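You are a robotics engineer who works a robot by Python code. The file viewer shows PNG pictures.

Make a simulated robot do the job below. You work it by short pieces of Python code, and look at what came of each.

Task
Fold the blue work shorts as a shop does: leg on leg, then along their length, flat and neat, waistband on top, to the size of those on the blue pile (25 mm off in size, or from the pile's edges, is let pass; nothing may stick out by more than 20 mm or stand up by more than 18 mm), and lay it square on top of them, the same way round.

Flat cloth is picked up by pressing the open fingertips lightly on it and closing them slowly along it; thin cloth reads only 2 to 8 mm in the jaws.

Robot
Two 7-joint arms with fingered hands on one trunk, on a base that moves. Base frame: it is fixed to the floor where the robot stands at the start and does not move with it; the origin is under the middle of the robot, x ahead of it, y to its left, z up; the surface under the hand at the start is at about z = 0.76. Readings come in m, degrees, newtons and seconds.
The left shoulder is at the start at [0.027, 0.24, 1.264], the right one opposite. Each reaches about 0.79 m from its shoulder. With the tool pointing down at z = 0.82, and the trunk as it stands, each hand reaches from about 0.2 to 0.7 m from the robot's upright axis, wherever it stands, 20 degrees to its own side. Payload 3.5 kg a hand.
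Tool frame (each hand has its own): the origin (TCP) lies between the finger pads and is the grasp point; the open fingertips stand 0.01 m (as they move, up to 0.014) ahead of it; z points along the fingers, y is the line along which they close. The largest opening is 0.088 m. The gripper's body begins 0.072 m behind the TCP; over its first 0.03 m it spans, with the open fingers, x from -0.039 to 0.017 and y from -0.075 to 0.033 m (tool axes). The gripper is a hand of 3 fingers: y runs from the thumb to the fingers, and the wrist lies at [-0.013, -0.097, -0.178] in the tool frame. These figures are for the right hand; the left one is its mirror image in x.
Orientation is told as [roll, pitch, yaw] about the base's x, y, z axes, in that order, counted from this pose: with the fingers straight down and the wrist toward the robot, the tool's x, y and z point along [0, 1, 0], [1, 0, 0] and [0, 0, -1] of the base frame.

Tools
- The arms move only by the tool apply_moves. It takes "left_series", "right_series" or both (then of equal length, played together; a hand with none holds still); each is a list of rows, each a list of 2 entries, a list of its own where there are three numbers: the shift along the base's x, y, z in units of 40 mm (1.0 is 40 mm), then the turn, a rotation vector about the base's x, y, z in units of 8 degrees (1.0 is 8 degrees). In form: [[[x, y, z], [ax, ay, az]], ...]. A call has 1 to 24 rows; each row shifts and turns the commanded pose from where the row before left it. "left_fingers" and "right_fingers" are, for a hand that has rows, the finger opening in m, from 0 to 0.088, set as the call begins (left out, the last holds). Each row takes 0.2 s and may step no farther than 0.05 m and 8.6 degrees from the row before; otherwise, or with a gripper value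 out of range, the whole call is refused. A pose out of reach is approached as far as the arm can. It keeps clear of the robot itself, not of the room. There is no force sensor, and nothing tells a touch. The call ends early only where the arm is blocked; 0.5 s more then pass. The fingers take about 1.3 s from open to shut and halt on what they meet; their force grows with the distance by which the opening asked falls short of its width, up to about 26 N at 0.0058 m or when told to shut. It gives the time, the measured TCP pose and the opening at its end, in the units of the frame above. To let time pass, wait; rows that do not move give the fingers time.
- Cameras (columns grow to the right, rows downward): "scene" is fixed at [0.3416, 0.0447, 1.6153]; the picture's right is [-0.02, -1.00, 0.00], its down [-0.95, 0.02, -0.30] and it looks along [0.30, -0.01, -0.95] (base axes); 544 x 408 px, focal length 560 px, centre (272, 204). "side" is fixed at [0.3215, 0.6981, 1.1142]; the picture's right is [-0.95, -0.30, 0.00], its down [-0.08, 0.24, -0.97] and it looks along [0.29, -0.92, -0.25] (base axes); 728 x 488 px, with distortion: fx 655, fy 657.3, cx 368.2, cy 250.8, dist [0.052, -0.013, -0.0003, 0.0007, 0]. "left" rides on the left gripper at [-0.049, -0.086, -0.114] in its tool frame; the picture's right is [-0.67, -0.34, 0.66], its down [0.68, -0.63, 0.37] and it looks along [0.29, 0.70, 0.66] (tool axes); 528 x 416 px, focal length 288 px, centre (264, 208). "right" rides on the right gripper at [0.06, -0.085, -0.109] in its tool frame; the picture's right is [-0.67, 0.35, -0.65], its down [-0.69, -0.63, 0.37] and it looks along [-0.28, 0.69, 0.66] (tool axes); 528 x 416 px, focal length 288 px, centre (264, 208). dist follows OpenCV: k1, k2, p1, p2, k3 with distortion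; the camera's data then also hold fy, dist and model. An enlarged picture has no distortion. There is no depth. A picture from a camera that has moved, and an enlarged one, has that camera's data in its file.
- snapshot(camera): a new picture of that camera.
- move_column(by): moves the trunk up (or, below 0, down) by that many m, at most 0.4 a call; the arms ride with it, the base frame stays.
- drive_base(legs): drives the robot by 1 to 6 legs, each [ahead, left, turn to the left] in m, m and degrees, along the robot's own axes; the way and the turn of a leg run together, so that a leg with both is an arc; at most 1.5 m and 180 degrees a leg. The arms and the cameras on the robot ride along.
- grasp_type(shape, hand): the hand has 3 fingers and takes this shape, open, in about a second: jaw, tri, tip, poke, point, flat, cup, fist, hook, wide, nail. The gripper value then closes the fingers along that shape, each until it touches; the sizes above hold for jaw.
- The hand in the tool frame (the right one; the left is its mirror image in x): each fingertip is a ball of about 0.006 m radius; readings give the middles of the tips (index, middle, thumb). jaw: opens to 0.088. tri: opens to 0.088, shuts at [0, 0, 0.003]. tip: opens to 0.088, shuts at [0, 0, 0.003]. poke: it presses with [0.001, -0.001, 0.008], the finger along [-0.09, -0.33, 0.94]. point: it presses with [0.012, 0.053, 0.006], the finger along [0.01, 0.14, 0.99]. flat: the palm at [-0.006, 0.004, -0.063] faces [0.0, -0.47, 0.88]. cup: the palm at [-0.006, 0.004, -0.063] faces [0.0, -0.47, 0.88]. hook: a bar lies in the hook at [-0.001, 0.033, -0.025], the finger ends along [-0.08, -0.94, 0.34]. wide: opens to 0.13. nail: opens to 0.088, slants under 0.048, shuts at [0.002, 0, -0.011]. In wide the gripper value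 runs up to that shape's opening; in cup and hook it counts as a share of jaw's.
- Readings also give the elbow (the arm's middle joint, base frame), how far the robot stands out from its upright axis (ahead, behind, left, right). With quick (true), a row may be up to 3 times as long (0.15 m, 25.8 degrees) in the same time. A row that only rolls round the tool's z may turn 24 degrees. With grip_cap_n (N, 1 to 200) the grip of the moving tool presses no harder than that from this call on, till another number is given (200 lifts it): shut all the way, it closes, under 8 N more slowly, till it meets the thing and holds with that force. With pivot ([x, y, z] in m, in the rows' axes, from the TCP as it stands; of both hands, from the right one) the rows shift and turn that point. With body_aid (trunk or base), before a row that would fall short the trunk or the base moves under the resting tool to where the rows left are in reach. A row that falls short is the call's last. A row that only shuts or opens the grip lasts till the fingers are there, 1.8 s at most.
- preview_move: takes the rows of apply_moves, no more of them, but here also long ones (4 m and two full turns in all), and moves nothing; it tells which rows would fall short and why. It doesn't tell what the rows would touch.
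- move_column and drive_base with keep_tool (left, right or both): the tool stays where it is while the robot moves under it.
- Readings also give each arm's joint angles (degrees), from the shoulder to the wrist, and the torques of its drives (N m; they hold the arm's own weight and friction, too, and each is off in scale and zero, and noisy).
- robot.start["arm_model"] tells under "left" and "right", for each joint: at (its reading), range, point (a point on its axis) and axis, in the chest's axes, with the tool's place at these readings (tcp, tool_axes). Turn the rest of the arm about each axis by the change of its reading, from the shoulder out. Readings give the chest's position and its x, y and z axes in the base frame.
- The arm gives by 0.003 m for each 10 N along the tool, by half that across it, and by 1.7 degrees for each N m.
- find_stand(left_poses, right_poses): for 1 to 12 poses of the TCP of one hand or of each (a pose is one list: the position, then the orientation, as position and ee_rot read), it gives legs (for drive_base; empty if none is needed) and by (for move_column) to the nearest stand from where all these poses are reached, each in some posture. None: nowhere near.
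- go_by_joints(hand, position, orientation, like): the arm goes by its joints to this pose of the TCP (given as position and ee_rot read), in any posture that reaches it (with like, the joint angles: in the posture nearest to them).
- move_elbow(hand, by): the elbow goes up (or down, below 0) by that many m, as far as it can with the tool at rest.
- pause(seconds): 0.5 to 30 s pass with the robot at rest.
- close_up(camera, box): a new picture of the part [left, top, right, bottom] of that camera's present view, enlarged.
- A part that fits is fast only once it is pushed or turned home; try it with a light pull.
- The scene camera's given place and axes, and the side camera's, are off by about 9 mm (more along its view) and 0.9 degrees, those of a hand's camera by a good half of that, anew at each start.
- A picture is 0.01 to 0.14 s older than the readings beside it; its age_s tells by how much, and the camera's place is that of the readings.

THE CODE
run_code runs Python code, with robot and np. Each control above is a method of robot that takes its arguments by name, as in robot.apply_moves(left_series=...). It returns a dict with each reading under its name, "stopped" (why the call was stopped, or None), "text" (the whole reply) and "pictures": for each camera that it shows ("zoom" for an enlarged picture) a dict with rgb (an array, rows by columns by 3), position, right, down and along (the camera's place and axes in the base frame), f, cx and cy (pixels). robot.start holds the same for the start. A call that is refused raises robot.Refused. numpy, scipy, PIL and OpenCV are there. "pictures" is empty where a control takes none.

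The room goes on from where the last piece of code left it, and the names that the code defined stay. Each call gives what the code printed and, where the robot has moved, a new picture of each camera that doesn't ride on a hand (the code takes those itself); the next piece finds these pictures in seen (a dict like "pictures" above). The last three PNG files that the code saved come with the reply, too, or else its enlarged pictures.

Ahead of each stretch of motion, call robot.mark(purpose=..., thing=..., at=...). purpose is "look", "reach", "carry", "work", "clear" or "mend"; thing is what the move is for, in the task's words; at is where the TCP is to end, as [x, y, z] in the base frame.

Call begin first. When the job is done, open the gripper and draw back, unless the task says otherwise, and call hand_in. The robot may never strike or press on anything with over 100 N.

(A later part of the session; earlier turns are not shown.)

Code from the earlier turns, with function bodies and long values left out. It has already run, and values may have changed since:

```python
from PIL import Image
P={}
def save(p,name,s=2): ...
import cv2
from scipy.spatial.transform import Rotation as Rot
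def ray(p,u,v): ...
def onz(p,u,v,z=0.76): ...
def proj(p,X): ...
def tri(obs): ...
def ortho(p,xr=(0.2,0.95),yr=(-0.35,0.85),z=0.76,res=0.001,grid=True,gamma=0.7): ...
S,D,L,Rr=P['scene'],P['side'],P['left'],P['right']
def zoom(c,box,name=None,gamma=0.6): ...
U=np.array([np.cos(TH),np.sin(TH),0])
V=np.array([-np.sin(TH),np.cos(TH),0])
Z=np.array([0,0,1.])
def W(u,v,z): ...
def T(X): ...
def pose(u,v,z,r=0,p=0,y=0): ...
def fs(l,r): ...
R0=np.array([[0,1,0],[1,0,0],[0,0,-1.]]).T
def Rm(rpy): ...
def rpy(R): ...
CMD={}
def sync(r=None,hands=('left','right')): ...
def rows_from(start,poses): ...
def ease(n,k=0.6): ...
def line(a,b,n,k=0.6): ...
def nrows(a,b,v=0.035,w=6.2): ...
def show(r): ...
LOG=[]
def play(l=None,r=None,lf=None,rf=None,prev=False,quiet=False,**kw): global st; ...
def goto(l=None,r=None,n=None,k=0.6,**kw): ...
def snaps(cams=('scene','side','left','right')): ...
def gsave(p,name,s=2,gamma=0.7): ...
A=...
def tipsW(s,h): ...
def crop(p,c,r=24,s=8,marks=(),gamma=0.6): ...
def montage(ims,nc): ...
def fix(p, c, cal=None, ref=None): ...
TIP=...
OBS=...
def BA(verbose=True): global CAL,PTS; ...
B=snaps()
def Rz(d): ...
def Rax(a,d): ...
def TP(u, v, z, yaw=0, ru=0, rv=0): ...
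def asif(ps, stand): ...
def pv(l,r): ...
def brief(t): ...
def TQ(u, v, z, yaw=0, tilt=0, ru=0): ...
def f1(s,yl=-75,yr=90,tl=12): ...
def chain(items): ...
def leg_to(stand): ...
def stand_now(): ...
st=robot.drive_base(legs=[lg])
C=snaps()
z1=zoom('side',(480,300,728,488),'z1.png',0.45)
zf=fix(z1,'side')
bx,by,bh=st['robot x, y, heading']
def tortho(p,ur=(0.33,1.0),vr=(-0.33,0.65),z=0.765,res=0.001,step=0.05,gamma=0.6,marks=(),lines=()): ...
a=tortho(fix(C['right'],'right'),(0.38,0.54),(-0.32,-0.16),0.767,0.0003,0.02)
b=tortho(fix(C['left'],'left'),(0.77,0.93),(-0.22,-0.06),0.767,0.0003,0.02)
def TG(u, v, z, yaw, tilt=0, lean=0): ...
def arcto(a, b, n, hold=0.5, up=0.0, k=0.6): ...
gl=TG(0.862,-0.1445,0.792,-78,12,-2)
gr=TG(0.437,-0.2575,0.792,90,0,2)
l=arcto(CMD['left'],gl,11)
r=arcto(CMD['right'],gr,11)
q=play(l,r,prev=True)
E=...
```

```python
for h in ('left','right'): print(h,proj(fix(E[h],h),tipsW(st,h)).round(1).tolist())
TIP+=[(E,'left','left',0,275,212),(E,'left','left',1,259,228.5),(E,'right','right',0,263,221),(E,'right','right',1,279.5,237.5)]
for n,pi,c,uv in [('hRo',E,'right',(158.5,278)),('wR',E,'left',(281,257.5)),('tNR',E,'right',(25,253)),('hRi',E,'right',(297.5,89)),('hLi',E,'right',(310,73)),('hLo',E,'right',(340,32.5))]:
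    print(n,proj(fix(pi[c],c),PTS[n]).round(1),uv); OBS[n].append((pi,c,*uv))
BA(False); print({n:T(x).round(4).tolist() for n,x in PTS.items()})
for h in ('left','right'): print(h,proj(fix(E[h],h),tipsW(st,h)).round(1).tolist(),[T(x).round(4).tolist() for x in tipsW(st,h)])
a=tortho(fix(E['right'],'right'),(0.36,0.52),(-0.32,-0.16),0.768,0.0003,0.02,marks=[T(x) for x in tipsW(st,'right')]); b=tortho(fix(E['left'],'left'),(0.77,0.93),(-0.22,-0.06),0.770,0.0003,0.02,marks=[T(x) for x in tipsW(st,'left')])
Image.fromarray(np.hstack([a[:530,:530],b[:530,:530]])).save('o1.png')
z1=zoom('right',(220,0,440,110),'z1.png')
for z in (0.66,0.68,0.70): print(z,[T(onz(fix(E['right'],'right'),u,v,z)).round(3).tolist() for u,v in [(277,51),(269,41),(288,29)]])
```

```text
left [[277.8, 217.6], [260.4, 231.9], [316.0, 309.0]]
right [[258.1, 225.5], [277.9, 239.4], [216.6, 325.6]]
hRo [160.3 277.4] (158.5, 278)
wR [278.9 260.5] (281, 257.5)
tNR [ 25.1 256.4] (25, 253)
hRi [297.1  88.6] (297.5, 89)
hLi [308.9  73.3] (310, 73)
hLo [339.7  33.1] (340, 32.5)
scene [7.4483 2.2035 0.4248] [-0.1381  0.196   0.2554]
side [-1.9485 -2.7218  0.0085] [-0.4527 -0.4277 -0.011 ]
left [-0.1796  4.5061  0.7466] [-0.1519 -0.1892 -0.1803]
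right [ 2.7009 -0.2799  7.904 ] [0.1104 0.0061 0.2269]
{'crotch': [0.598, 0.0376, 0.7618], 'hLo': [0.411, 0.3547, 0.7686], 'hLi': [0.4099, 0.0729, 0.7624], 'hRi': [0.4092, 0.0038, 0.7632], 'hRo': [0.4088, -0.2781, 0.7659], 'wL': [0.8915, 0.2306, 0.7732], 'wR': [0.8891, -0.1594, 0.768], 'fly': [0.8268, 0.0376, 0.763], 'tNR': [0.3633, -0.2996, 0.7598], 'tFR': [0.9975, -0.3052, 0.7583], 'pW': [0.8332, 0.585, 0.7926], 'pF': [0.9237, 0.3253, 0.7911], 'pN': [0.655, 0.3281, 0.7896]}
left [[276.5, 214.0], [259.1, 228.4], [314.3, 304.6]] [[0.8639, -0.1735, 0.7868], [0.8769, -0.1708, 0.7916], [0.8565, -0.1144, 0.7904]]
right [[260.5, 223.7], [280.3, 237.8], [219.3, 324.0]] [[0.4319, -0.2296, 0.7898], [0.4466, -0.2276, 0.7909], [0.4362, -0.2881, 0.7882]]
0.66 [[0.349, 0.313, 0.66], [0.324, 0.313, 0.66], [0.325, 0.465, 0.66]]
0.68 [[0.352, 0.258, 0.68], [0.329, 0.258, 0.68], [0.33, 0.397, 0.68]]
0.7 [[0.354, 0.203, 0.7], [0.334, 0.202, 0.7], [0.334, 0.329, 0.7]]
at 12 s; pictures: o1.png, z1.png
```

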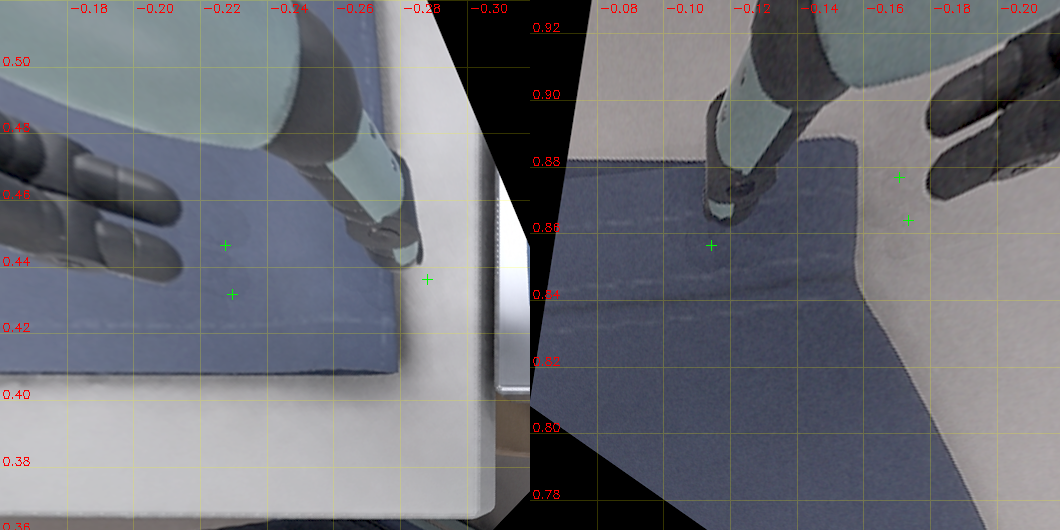

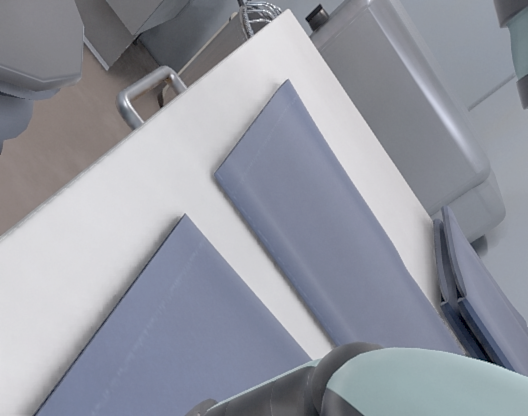

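```python
AM=robot.start['arm_model']
def FK(h,q):
    m=AM[h]; R=np.eye(3); t=np.zeros(3); pts=[];axs=[]
    for i in range(7):
        p=R@np.array(m['point'][i])+t; a=R@np.array(m['axis'][i]); a/=np.linalg.norm(a); pts.append(p);axs.append(a)
        dR=Rot.from_rotvec(a*np.radians(q[i]-m['at'][i])).as_matrix(); R=dR@R; t=dR@(t-p)+p
    return R@np.array(m['tcp'])+t,R@np.array(m['tool_axes']).T,np.array(pts),np.array(axs)
def jac(s,h):
    Cx=np.array(s['chest axes']).T; p,R,pts,axs=FK(h,s[h+'_joint angles'])
    return Cx@np.cross(axs,p-pts).T
def force(s,s0,h):
    J=jac(s,h); d=np.array(s[h+'_joint torques'])-np.array(s0[h+'_joint torques'])
    w=np.array([1,1,1,1.5,3,3,3.]); return np.linalg.lstsq((J*w).T,-d*w,rcond=None)[0].round(1)
def sh(p,du=0,dv=0,dz=0): return (p[0]+W(du,dv,dz),p[1])
def short(s,s0=None):
    for h in ('left','right'):
        print(h,T(s[h+'_position']).round(4),'cmd',T(CMD[h][0]).round(4),'w',s[h+'_gripper_width'],'tips',[T(x).round(4).tolist() for x in tipsW(s,h)],'F',None if s0 is None else force(s,s0,h))
sE=st
robot.mark(purpose='reach',thing='blue work shorts',at=[float(x) for x in gr[0]-0.022*Z])
goto(sh(gl,0,0.001,-0.0175),sh(gr,0,0.0,-0.019),n=3,quiet=True); short(st,sE); s_a=st
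print(st['left_joint torques'],st['right_joint torques'])
```

```text
left [ 0.8617 -0.1431  0.775 ] cmd [ 0.862  -0.1435  0.7745] w 0.0452 tips [[0.864, -0.1726, 0.7689], [0.877, -0.1699, 0.7737], [0.8566, -0.1135, 0.7725]] F [-0.6  1.   1.1]
right [ 0.4361 -0.2575  0.7735] cmd [ 0.437  -0.2575  0.773 ] w 0.0452 tips [[0.4316, -0.2292, 0.771], [0.4463, -0.2272, 0.7721], [0.4359, -0.2877, 0.7694]] F [ 0.  -0.7  0.4]
[15.15, 5.48, 3.27, 3.99, 0.17, 0.29, 0.08] [10.24, 5.92, 5.65, 2.44, 0.29, 0.4, 0.03]
at 13 s; pictures: scene, side
```

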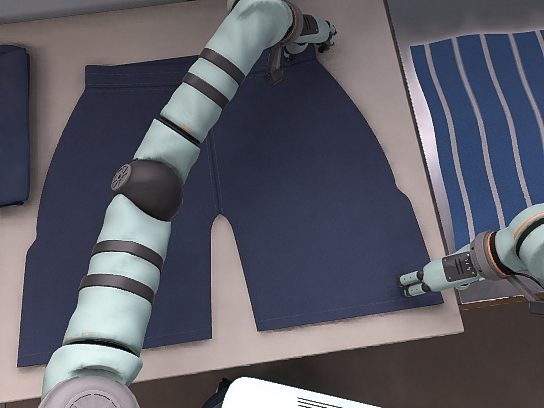

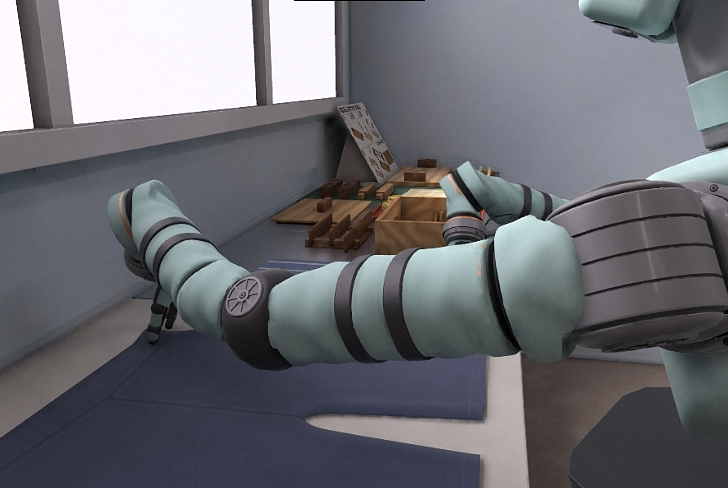

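```python
goto(sh(CMD['left'],0,0,-0.004),sh(CMD['right'],0,0,-0.004),n=1,quiet=True); short(st,s_a); s_b=st
print(st['left_joint torques'],st['right_joint torques'],st['left_fingertips'],st['right_fingertips'])
def hz(name='hz.png',boxl=(215,170,385,340),boxr=(145,180,315,350)):
    a=zoom('left',boxl); b=zoom('right',boxr)
    Image.fromarray((255*(np.hstack([a['rgb'],b['rgb']])/255.)**0.6).astype(np.uint8)).save(name); return a,b
hz();
```

```text
left [ 0.8611 -0.1427  0.7718] cmd [ 0.862  -0.1435  0.7705] w 0.0452 tips [[0.8635, -0.1722, 0.7658], [0.8765, -0.1694, 0.7705], [0.856, -0.1131, 0.7693]] F [-0.4 -0.1  1.2]
right [ 0.4357 -0.2571  0.7711] cmd [ 0.437  -0.2575  0.769 ] w 0.0456 tips [[0.4311, -0.2285, 0.7687], [0.4459, -0.2269, 0.7697], [0.4355, -0.2874, 0.767]] F [-0.2 -1.6  5.5]
[14.8, 5.36, 2.97, 3.31, 0.1, 0.18, 0.04] [8.77, 5.07, 3.79, 1.83, 0.07, 0.11, 0.04] [[-0.0051, 0.0295, 0.0042], [0.0089, 0.0295, 0.0024], [0.0007, -0.0299, 0.0036]] [[0.0047, 0.0285, 0.0035], [-0.0101, 0.0302, 0.0026], [0.0001, -0.0304, 0.0029]]
at 13 s; pictures: scene, side, hz.png
```

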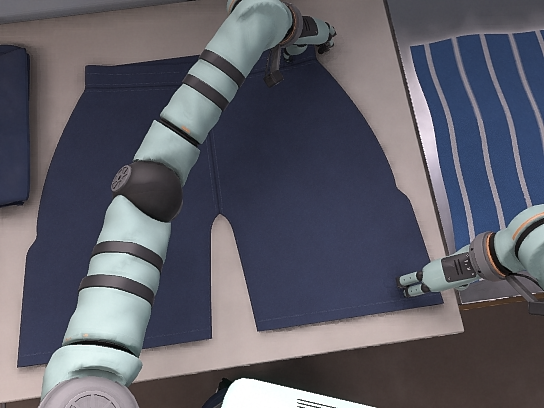

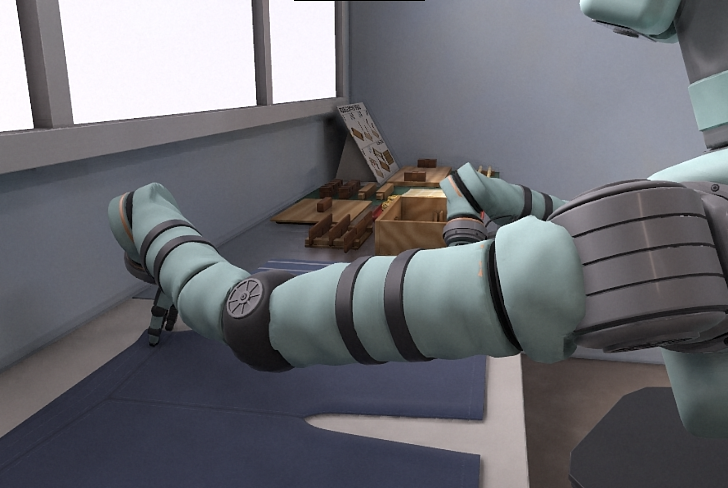

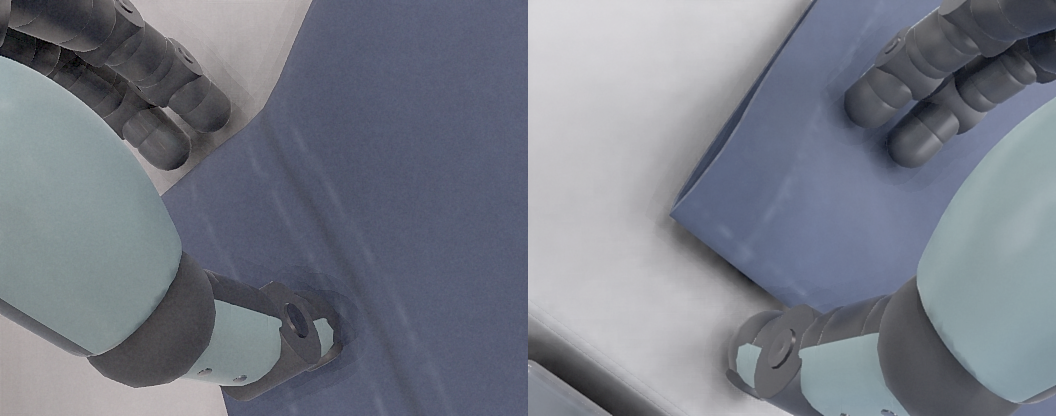

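```python
def along(p,d,dz=0):
    y=p[1][:,1].copy(); y[2]=0; y/=np.linalg.norm(y); return (p[0]+y*d+Z*dz,p[1])
robot.mark(purpose='reach',thing='blue work shorts',at=[float(x) for x in along(CMD['right'],0.018)[0]])
goto(along(CMD['left'],-0.010,-0.001),along(CMD['right'],0.010,0.0005),n=3,k=0,lf=0.025,rf=0.025,grip_cap_n=7,quiet=True); short(st,s_a); print(st['clock'])
hz();
```

```text
left [ 0.8586 -0.1339  0.7714] cmd [ 0.8598 -0.1337  0.7695] w 0.0272 tips [[0.8593, -0.1534, 0.7668], [0.8716, -0.1507, 0.7701], [0.8539, -0.1127, 0.7691]] F [-0.5 -0.7  3.8]
right [ 0.436  -0.2473  0.7704] cmd [ 0.437  -0.2475  0.7695] w 0.0296 tips [[0.4309, -0.2289, 0.7679], [0.4455, -0.2265, 0.7687], [0.4351, -0.2621, 0.7687]] F [0.5 0.6 2.6]
14.4
at 15 s; pictures: scene, side, hz.png
```

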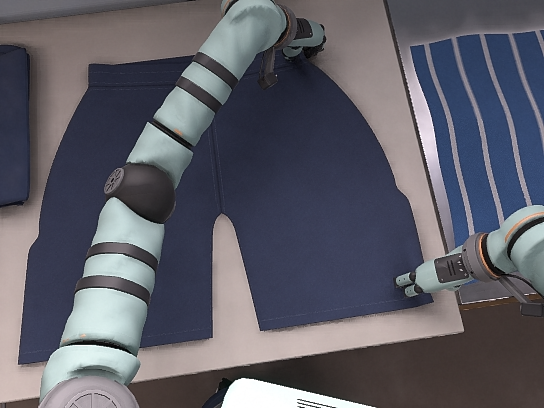

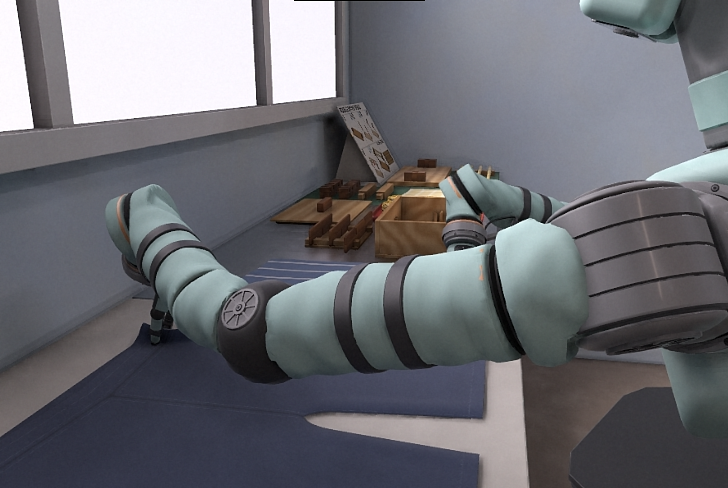

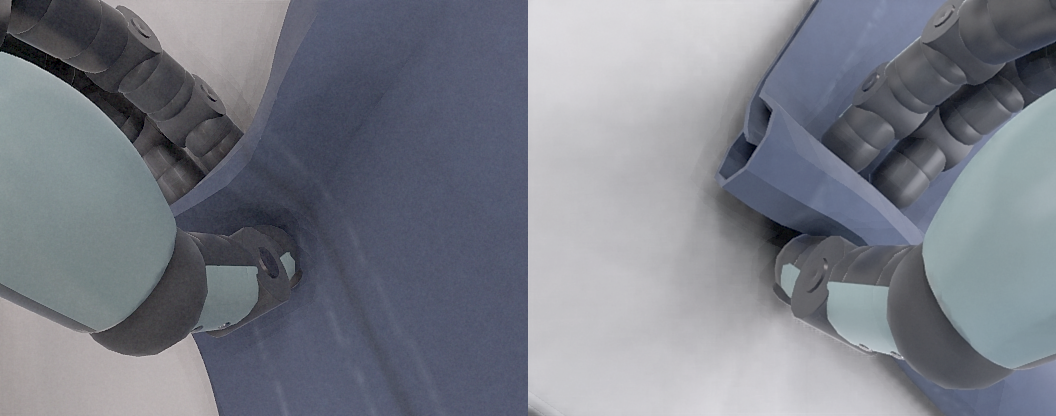

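```python
goto(along(CMD['left'],-0.008,0.001),along(CMD['right'],0.008,0.0005),n=3,k=0,lf=0.0,rf=0.0,grip_cap_n=200,quiet=True); short(st,s_a); print(st['clock'])
hz();
G1=snaps(); Image.fromarray(tortho(fix(G1['scene'],'scene'))).save('o2.png')
```

```text
left [ 0.8569 -0.1256  0.7719] cmd [ 0.8581 -0.1259  0.7705] w 0.008 tips [[0.854, -0.1336, 0.7684], [0.8666, -0.1301, 0.7718], [0.8556, -0.1194, 0.7729]] F [-0.7 -1.5  1.5]
right [ 0.4366 -0.2401  0.7711] cmd [ 0.437  -0.2395  0.77  ] w 0.01 tips [[0.4345, -0.2302, 0.7701], [0.4461, -0.2315, 0.77], [0.4378, -0.2434, 0.7719]] F [-0.6 -1.5  4.2]
16.4
at 18 s; pictures: scene, side, hz.png, o2.png
```

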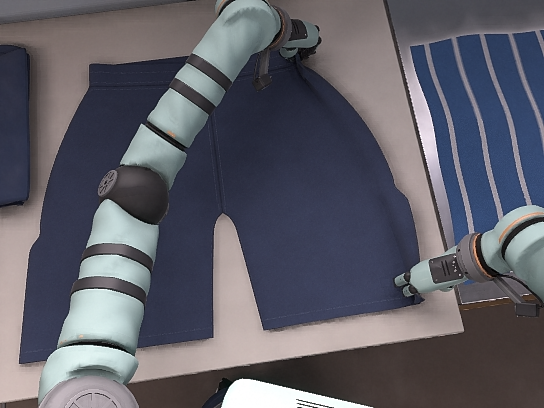

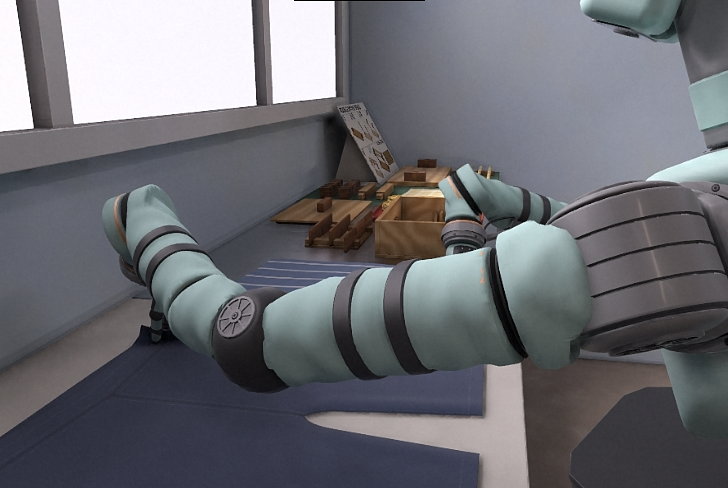

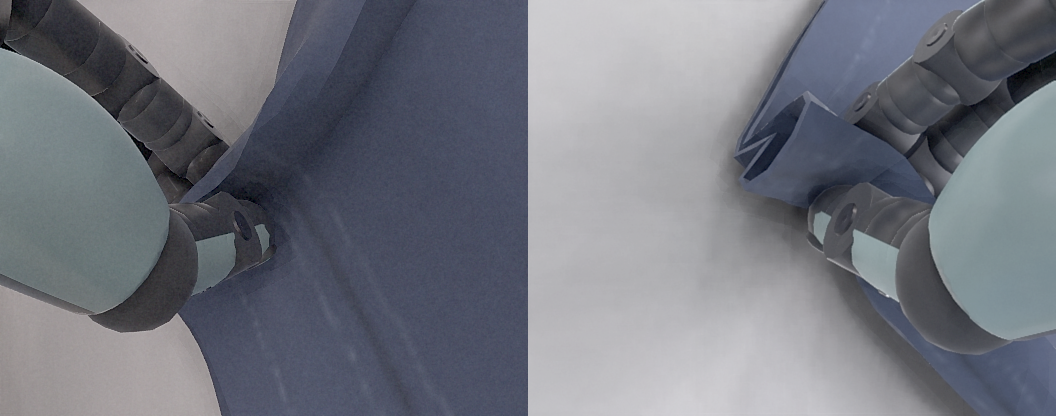

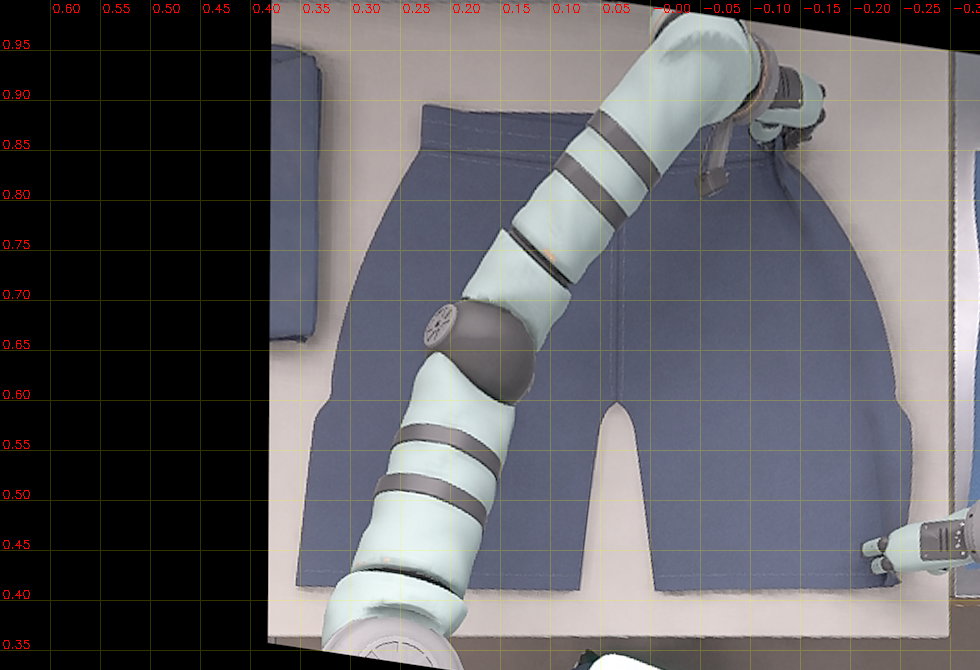

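```python
gL,gR=CMD['left'],CMD['right']; tL,tR=T(gL[0]),T(gR[0])
vcL,vcR=0.0315,0.034
Lw,Lh=vcL-tL[1],vcR-tR[1]; print(Lw,Lh)
def fold1(th,a=0.3):
    t=np.radians(th); f=(1-a)/(abs(np.cos(t))+abs(np.sin(t)))+a
    z0=np.interp(th,[0,90,180],[0.7705,0.768,0.779])
    k=np.clip((th-60)/120,0,1)
    RL=Rax(U,-20*k)@Rz(-12*k)@gL[1]; RR=gR[1]
    return (W(tL[0],vcL-Lw*f*np.cos(t),z0+Lw*f*np.sin(t)),RL),(W(tR[0],vcR-Lh*f*np.cos(t),z0+Lh*f*np.sin(t)),RR)
print(fold1(180)[0][1][:,2]@np.array([U,V,Z]).T, fold1(180)[0][1][:,1]@np.array([U,V,Z]).T)
s1=stand_now()
for s2 in [(0.06,0.20,-26),(0.06,0.22,-28),(0.075,0.21,-26),(0.075,0.23,-30),(0.06,0.25,-34),(0.075,0.25,-32)]:
    sm=tuple((np.array(s1)+s2)/2)
    it=[(fold1(t),s1) for t in (20,45,70,90)]+[(fold1(90),sm)]+[(fold1(t),s2) for t in (90,110,135,160,180)]
    e=fold1(180); it+=[((sh(e[0],0,0.03,0.01),sh(e[1],0,0.03,0.01)),s2)]
    print(s2,brief(pv(*chain(it))))
```

```text
0.15742097804269603 0.2735
[ 0.2078 -0.3015 -0.9305] [ 0.0073 -0.9508  0.3097]
(0.06, 0.2, -26) OK
(0.06, 0.22, -28) OK
(0.075, 0.21, -26) OK
(0.075, 0.23, -30) OK
(0.06, 0.25, -34) OK
(0.075, 0.25, -32) OK
at 18 s; pictures: scene, side
```

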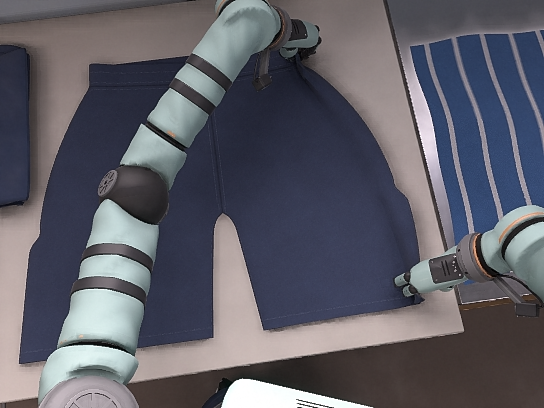

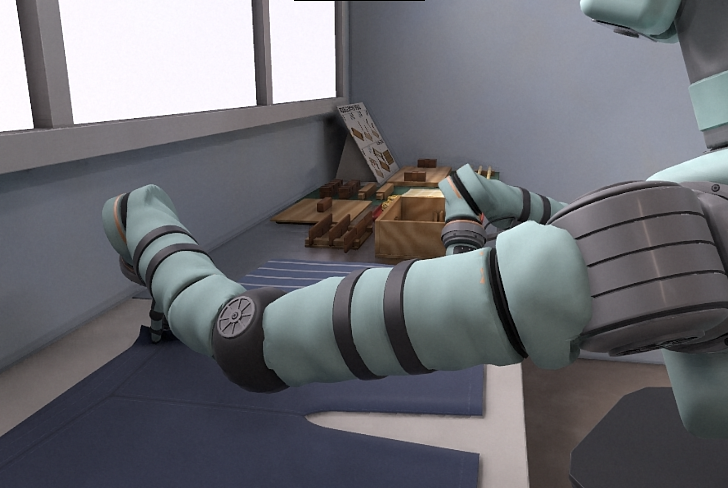

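```python
ps=[fold1(90*s) for s in ease(18,0.6)]
l,r=[p[0] for p in ps],[p[1] for p in ps]
q=play(l,r,prev=True)
if 'every row' in q['text']:
    robot.mark(purpose='work',thing='blue work shorts: right leg onto left leg',at=[float(x) for x in fold1(180)[1][0]])
    play(l,r)
    H=snaps(); gsave(H['left'],'l.png'); gsave(H['right'],'r.png')
```

```text
every row is in reach
left fingertips at the last pose, as now bent (base frame): [[0.844, 0.131, 0.922], [0.854, 0.136, 0.925], [0.843, 0.144, 0.924]]
right fingertips at the last pose, as now bent (base frame): [[0.423, 0.097, 1.038], [0.437, 0.096, 1.04], [0.429, 0.086, 1.042]]
t 22.2 stopped None
left pos [0.8465, 0.1395, 0.9257] uvz [0.8573 0.0323 0.9257] rot [11.2, -3.2, -73.3] w 0.0012 
   q [78.2, 58.5, -9.6, 69.0, 109.9, -106.8, -7.2] tau [12.56, 8.06, 4.42, 2.78, 0.14, 0.33, 0.04] elbow [0.567, 0.335, 0.948] 
   tips [[-0.0042, 0.0067, 0.0047], [0.0101, 0.0053, 0.0029], [-0.0003, -0.0063, 0.0021]]
right pos [0.4292, 0.0891, 1.0421] uvz [0.437  0.0346 1.0421] rot [0.1, -2.2, 97.0] w 0.0028 
   q [121.8, 22.0, -44.5, 96.3, 141.2, -94.4, 19.6] tau [11.15, 4.96, 6.23, -0.38, 0.31, 0.59, 0.05] elbow [0.409, -0.26, 1.079] 
   tips [[0.005, 0.0085, 0.004], [-0.009, 0.0057, 0.0026], [-0.0006, -0.0028, 0.0]]
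base [0.0763, 0.0587, -20.5] chest [0.1495, 0.0367, 0.9947] [[0.8765, -0.3315, -0.3491], [0.3532, 0.9356, -0.0016], [0.3271, -0.1219, 0.9371]] out [0.73, 0.24, 0.5, 0.3] [-0.088, 0.366]
at 23 s; pictures: scene, side, l.png, r.png
```

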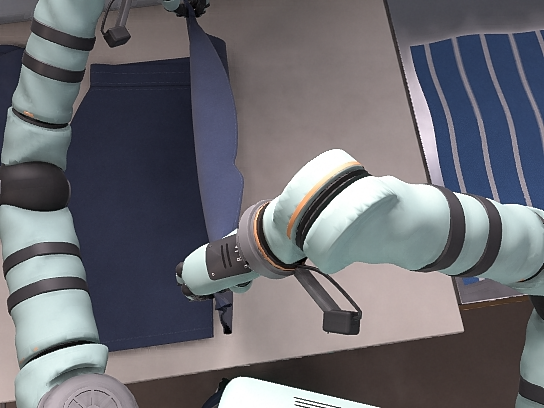

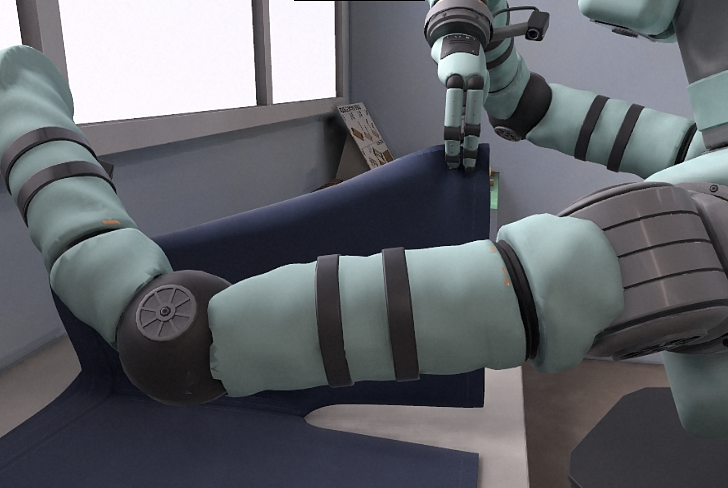

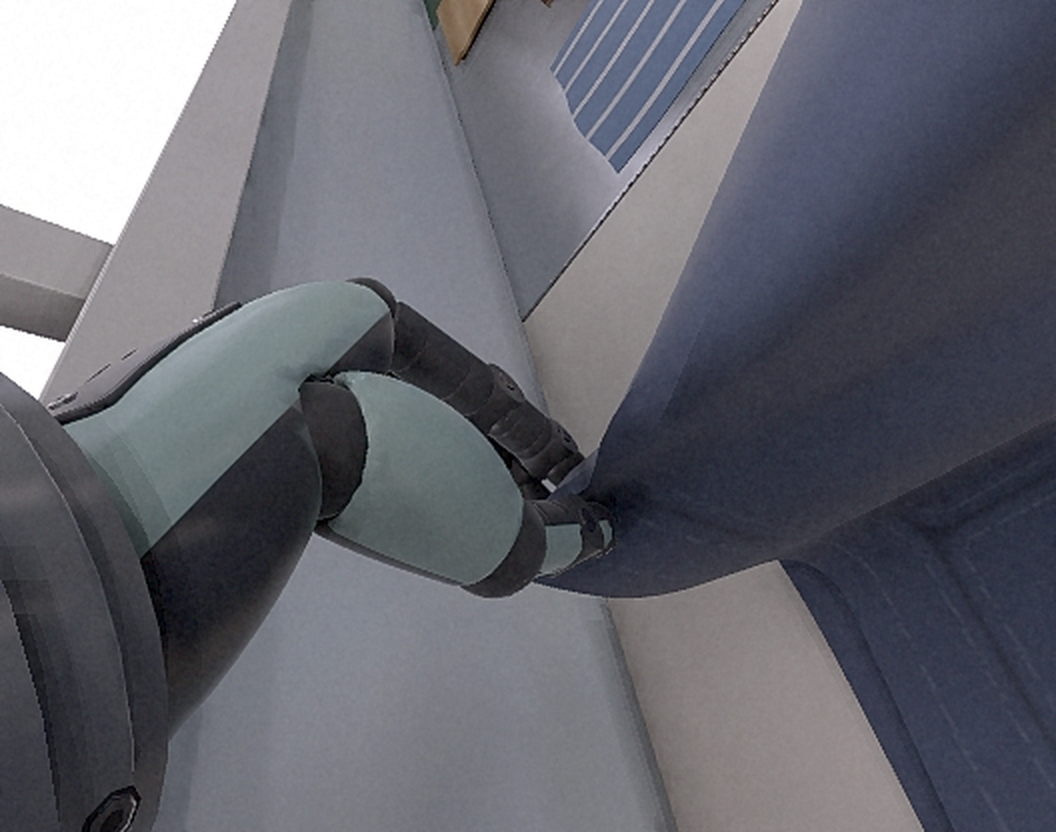

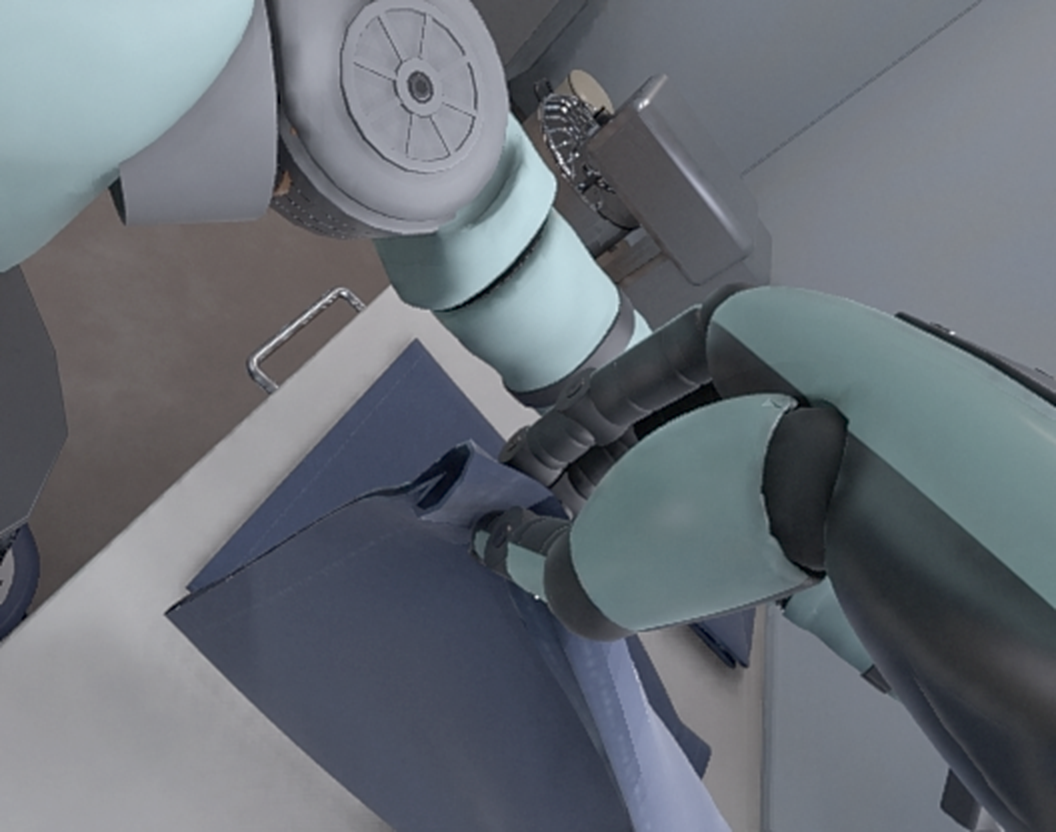

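```python
lg=leg_to((0.07,0.205,-26)); print(lg)
st=robot.drive_base(legs=[lg],keep_tool='both'); LOG.append(st); show(st); print(stand_now()); print(T(CMD['left'][0]),T(CMD['right'][0]))
H2=snaps(); gsave(H2['left'],'l.png'); gsave(H2['right'],'r.png')
```

```text
[-0.08225648068238131, 0.13358096439490408, 1.6999999999999995]
t 26.8 stopped None
left pos [0.8469, 0.136, 0.9265] uvz [0.8573 0.0288 0.9265] rot [11.4, -3.1, -73.6] w 0.0012 
   q [100.9, 35.8, -20.1, 38.7, 91.3, -93.7, -16.4] tau [15.48, 6.5, 2.7, 4.0, 0.12, 0.3, 0.09] elbow [0.548, 0.351, 0.999] 
   tips [[-0.0042, 0.0067, 0.0047], [0.0101, 0.0053, 0.0029], [-0.0003, -0.0063, 0.0021]]
right pos [0.4281, 0.0872, 1.0428] uvz [0.4357 0.0329 1.0428] rot [-0.1, -2.1, 97.0] w 0.0028 
   q [110.2, 44.2, -38.0, 101.8, 157.3, -107.6, 11.9] tau [12.34, 4.26, 5.6, -0.07, 0.38, 0.63, 0.08] elbow [0.34, -0.219, 1.052] 
   tips [[0.005, 0.0085, 0.004], [-0.009, 0.0057, 0.0026], [-0.0006, -0.0028, 0.0]]
base [0.0422, 0.2184, -18.9] chest [0.1174, 0.1906, 0.9951] [[0.8853, -0.3072, -0.3492], [0.3278, 0.9447, 0.0], [0.3299, -0.1144, 0.9371]] out [0.82, 0.26, 0.36, 0.38] [-0.089, 0.366]
(np.float64(0.0692), np.float64(0.2114), -26.1)
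[0.8581 0.0315 0.9254] [0.437  0.034  1.0415]
at 28 s; pictures: scene, side, l.png, r.png
```

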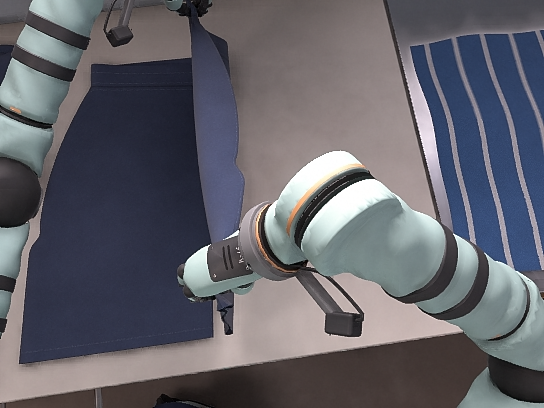

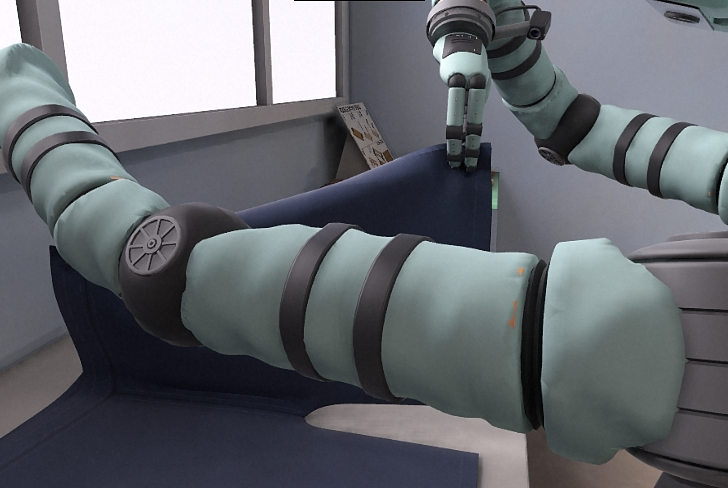

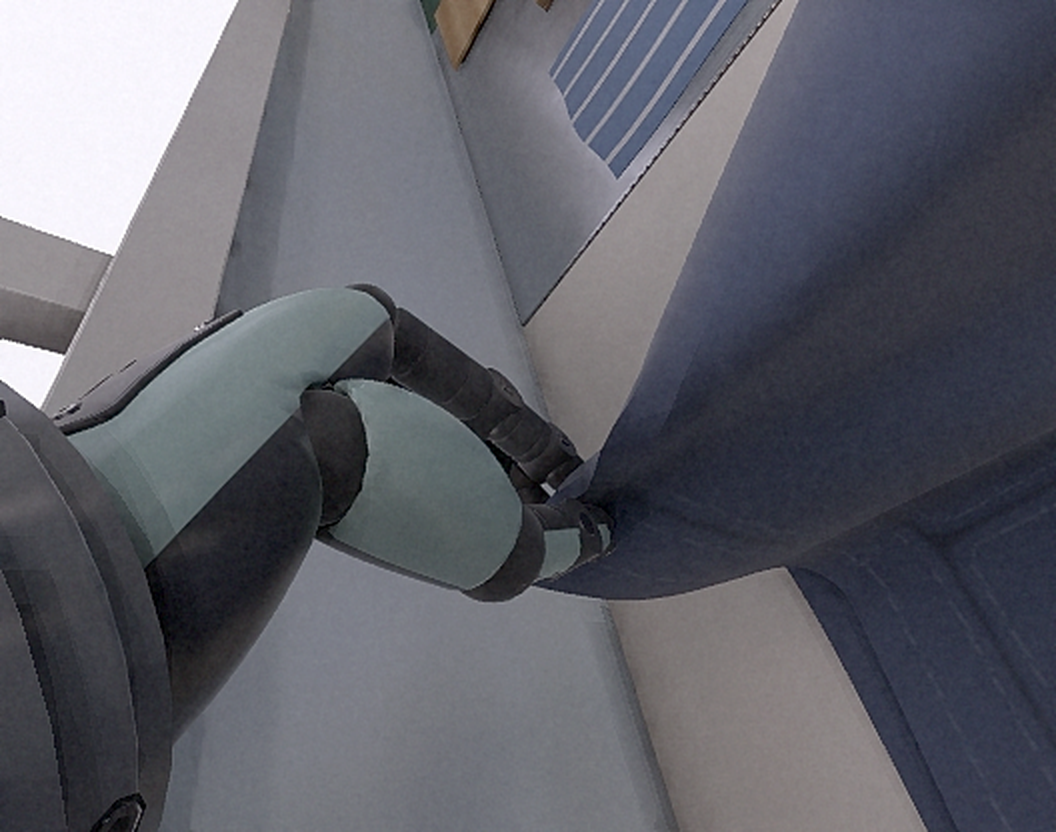

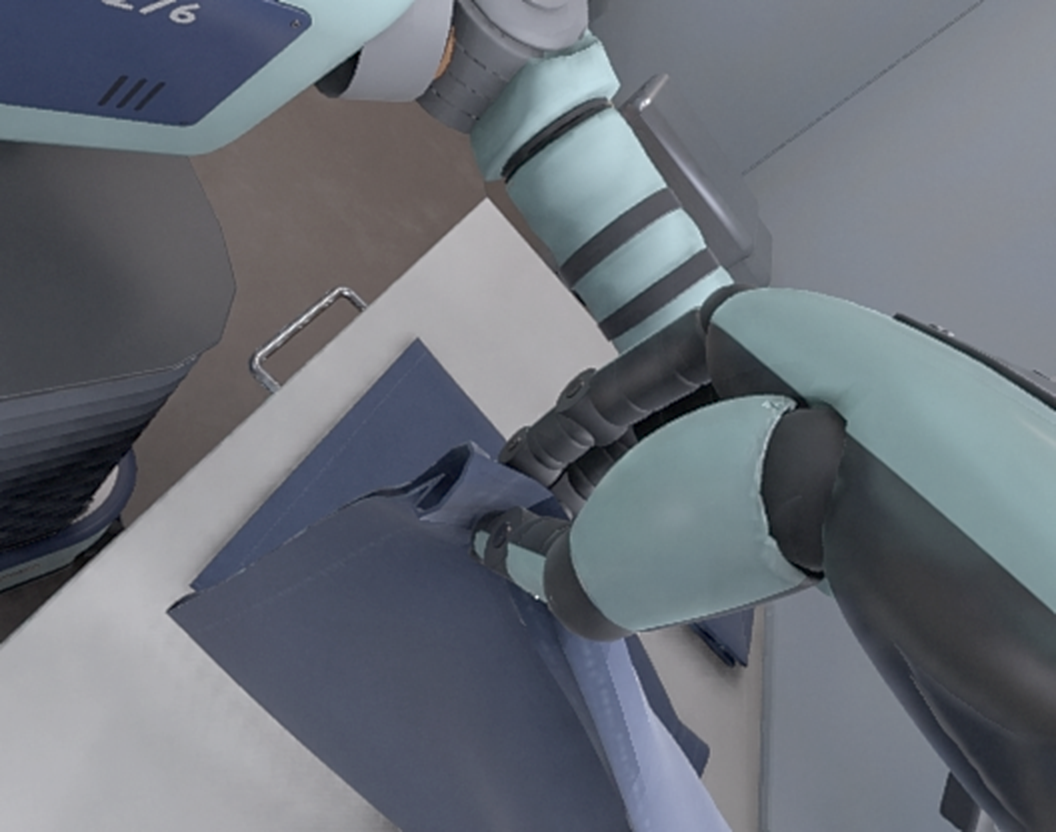

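```python
sync()
ps=[fold1(90+84*s) for s in ease(19,0.6)]
l,r=[p[0] for p in ps],[p[1] for p in ps]
q=play(l,r,prev=True)
if 'every row' in q['text']:
    robot.mark(purpose='work',thing='blue work shorts: right leg onto left leg',at=[float(x) for x in fold1(180)[1][0]])
    play(l,r)
    I1=snaps(); gsave(I1['left'],'l.png'); gsave(I1['right'],'r.png'); Image.fromarray(tortho(fix(I1['scene'],'scene'),z=0.768)).save('o2.png')
```

```text
every row is in reach
left fingertips at the last pose, as now bent (base frame): [[0.826, 0.277, 0.791], [0.839, 0.282, 0.794], [0.827, 0.292, 0.79]]
right fingertips at the last pose, as now bent (base frame): [[0.392, 0.35, 0.801], [0.406, 0.349, 0.802], [0.398, 0.34, 0.804]]
t 32.4 stopped None
left pos [0.8277, 0.2861, 0.7936] uvz [0.857  0.1801 0.7936] rot [11.6, -16.9, -81.8] w 0.0012 
   q [64.5, 46.8, -0.5, 60.1, 108.9, -89.4, -40.1] tau [12.64, 9.56, 3.67, 4.37, 0.34, 0.37, 0.11] elbow [0.507, 0.484, 0.865] 
   tips [[-0.0042, 0.0067, 0.0047], [0.0101, 0.0053, 0.0029], [-0.0003, -0.0063, 0.0021]]
right pos [0.3975, 0.342, 0.8044] uvz [0.4372 0.2895 0.8044] rot [-0.1, -2.1, 97.0] w 0.0028 
   q [95.2, 2.3, -61.8, 96.6, 100.7, -81.0, 14.5] tau [10.37, 1.07, 6.18, 2.48, 0.24, 0.57, 0.06] elbow [0.383, -0.034, 0.906] 
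   tips [[0.005, 0.0085, 0.004], [-0.009, 0.0057, 0.0026], [-0.0006, -0.0028, 0.0]]
base [0.0422, 0.2182, -18.9] chest [0.1172, 0.1925, 0.9952] [[0.8854, -0.3078, -0.3483], [0.3278, 0.9448, -0.0019], [0.3296, -0.1125, 0.9374]] out [0.75, 0.26, 0.49, 0.31] [-0.089, 0.366]
at 32 s; pictures: scene, side, l.png, r.png, o2.png
```

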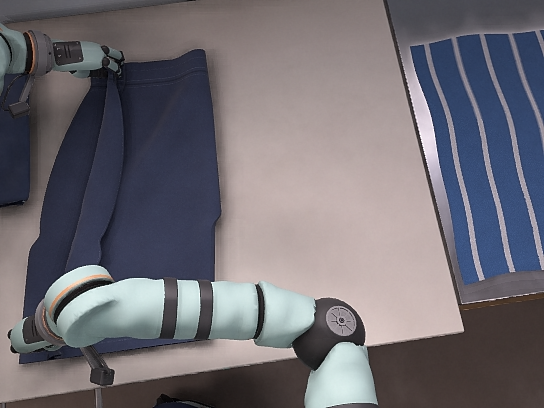

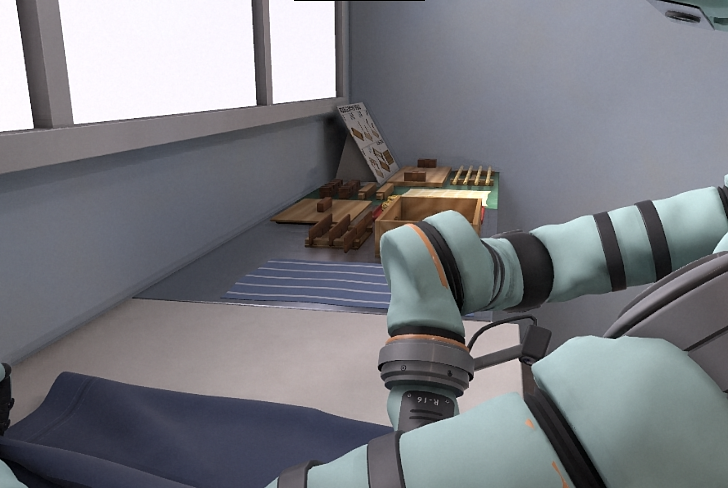

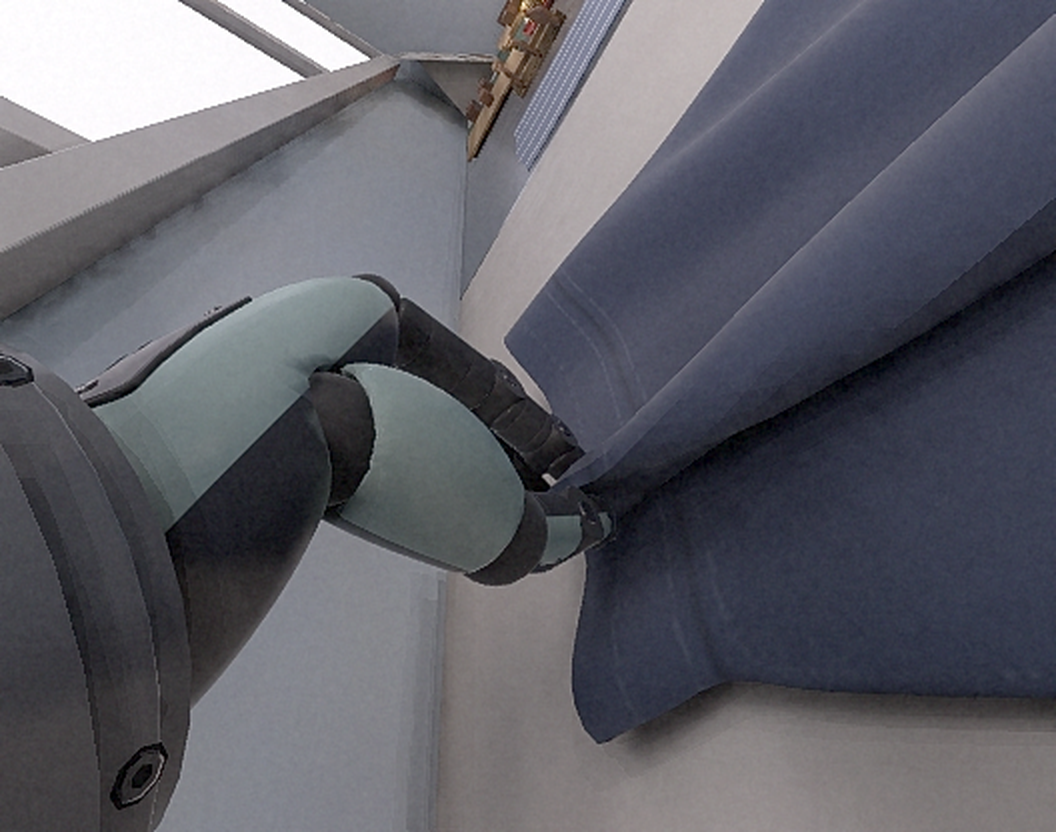

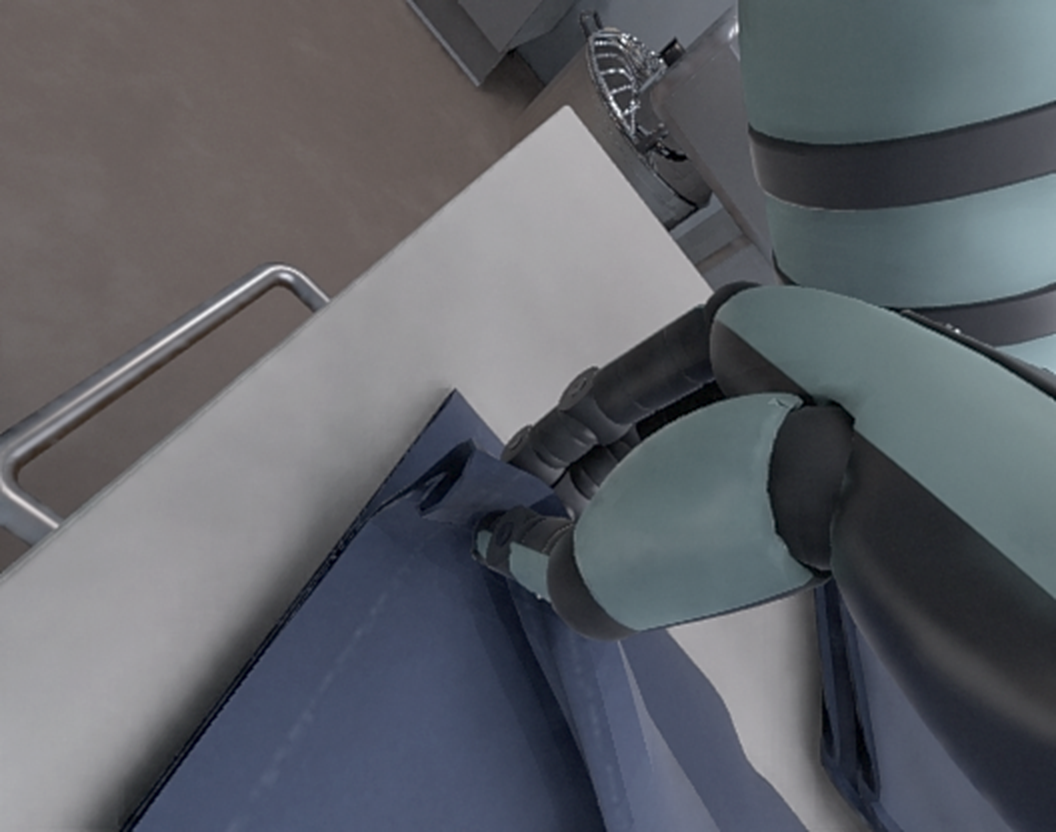

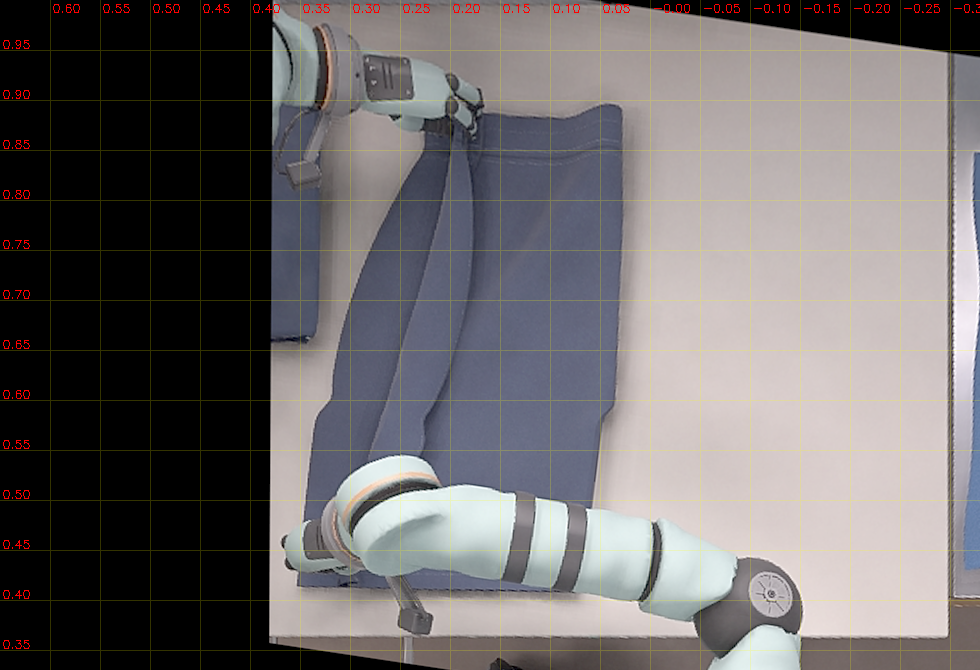

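```python
def onv(p,u,v,vv):
    o,d=ray(p,u,v); t=(vv-o@V)/(d@V); return o+t*d
pf=fix(H2['side'],'side')
print('waist corner',[T(onv(pf,50,247,vv)).round(3) for vv in (0.02,0.03,0.04)],T(H2['st']['left_position']))
print('hem ridge',[T(onv(pf,490,142.5,vv)).round(3) for vv in (0.03,)],T(H2['st']['right_position']))
z1=zoom('scene',(60,20,230,147),'z1.png'); z3=zoom('side',(0,340,220,488),'z3.png')
print('fold top',tri([(fix(I1['scene'],'scene'),200,49.5),(fix(I1['side'],'side'),64,372.5),(fix(I1['left'],'left'),252.5,171)]))
print('bottom corner',T(onz(fix(I1['left'],'left'),300,371,0.768)),T(onz(fix(I1['right'],'right'),227.5,194.5,0.767)))
```

```text
waist corner [array([0.891, 0.02 , 0.934]), array([0.883, 0.03 , 0.937]), array([0.876, 0.04 , 0.94 ])] [0.8573 0.0288 0.9265]
hem ridge [array([0.414, 0.03 , 1.058])] [0.4357 0.0329 1.0428]
fold top (array([0.8707, 0.1453, 0.7899]), [array([-0.2, -0.9]), array([-0.1,  0.9]), array([ 0.4, -1.2])])
bottom corner [0.8929 0.2225 0.768 ] [0.4164 0.35   0.767 ]
at 32 s; pictures: z1.png, z3.png
```

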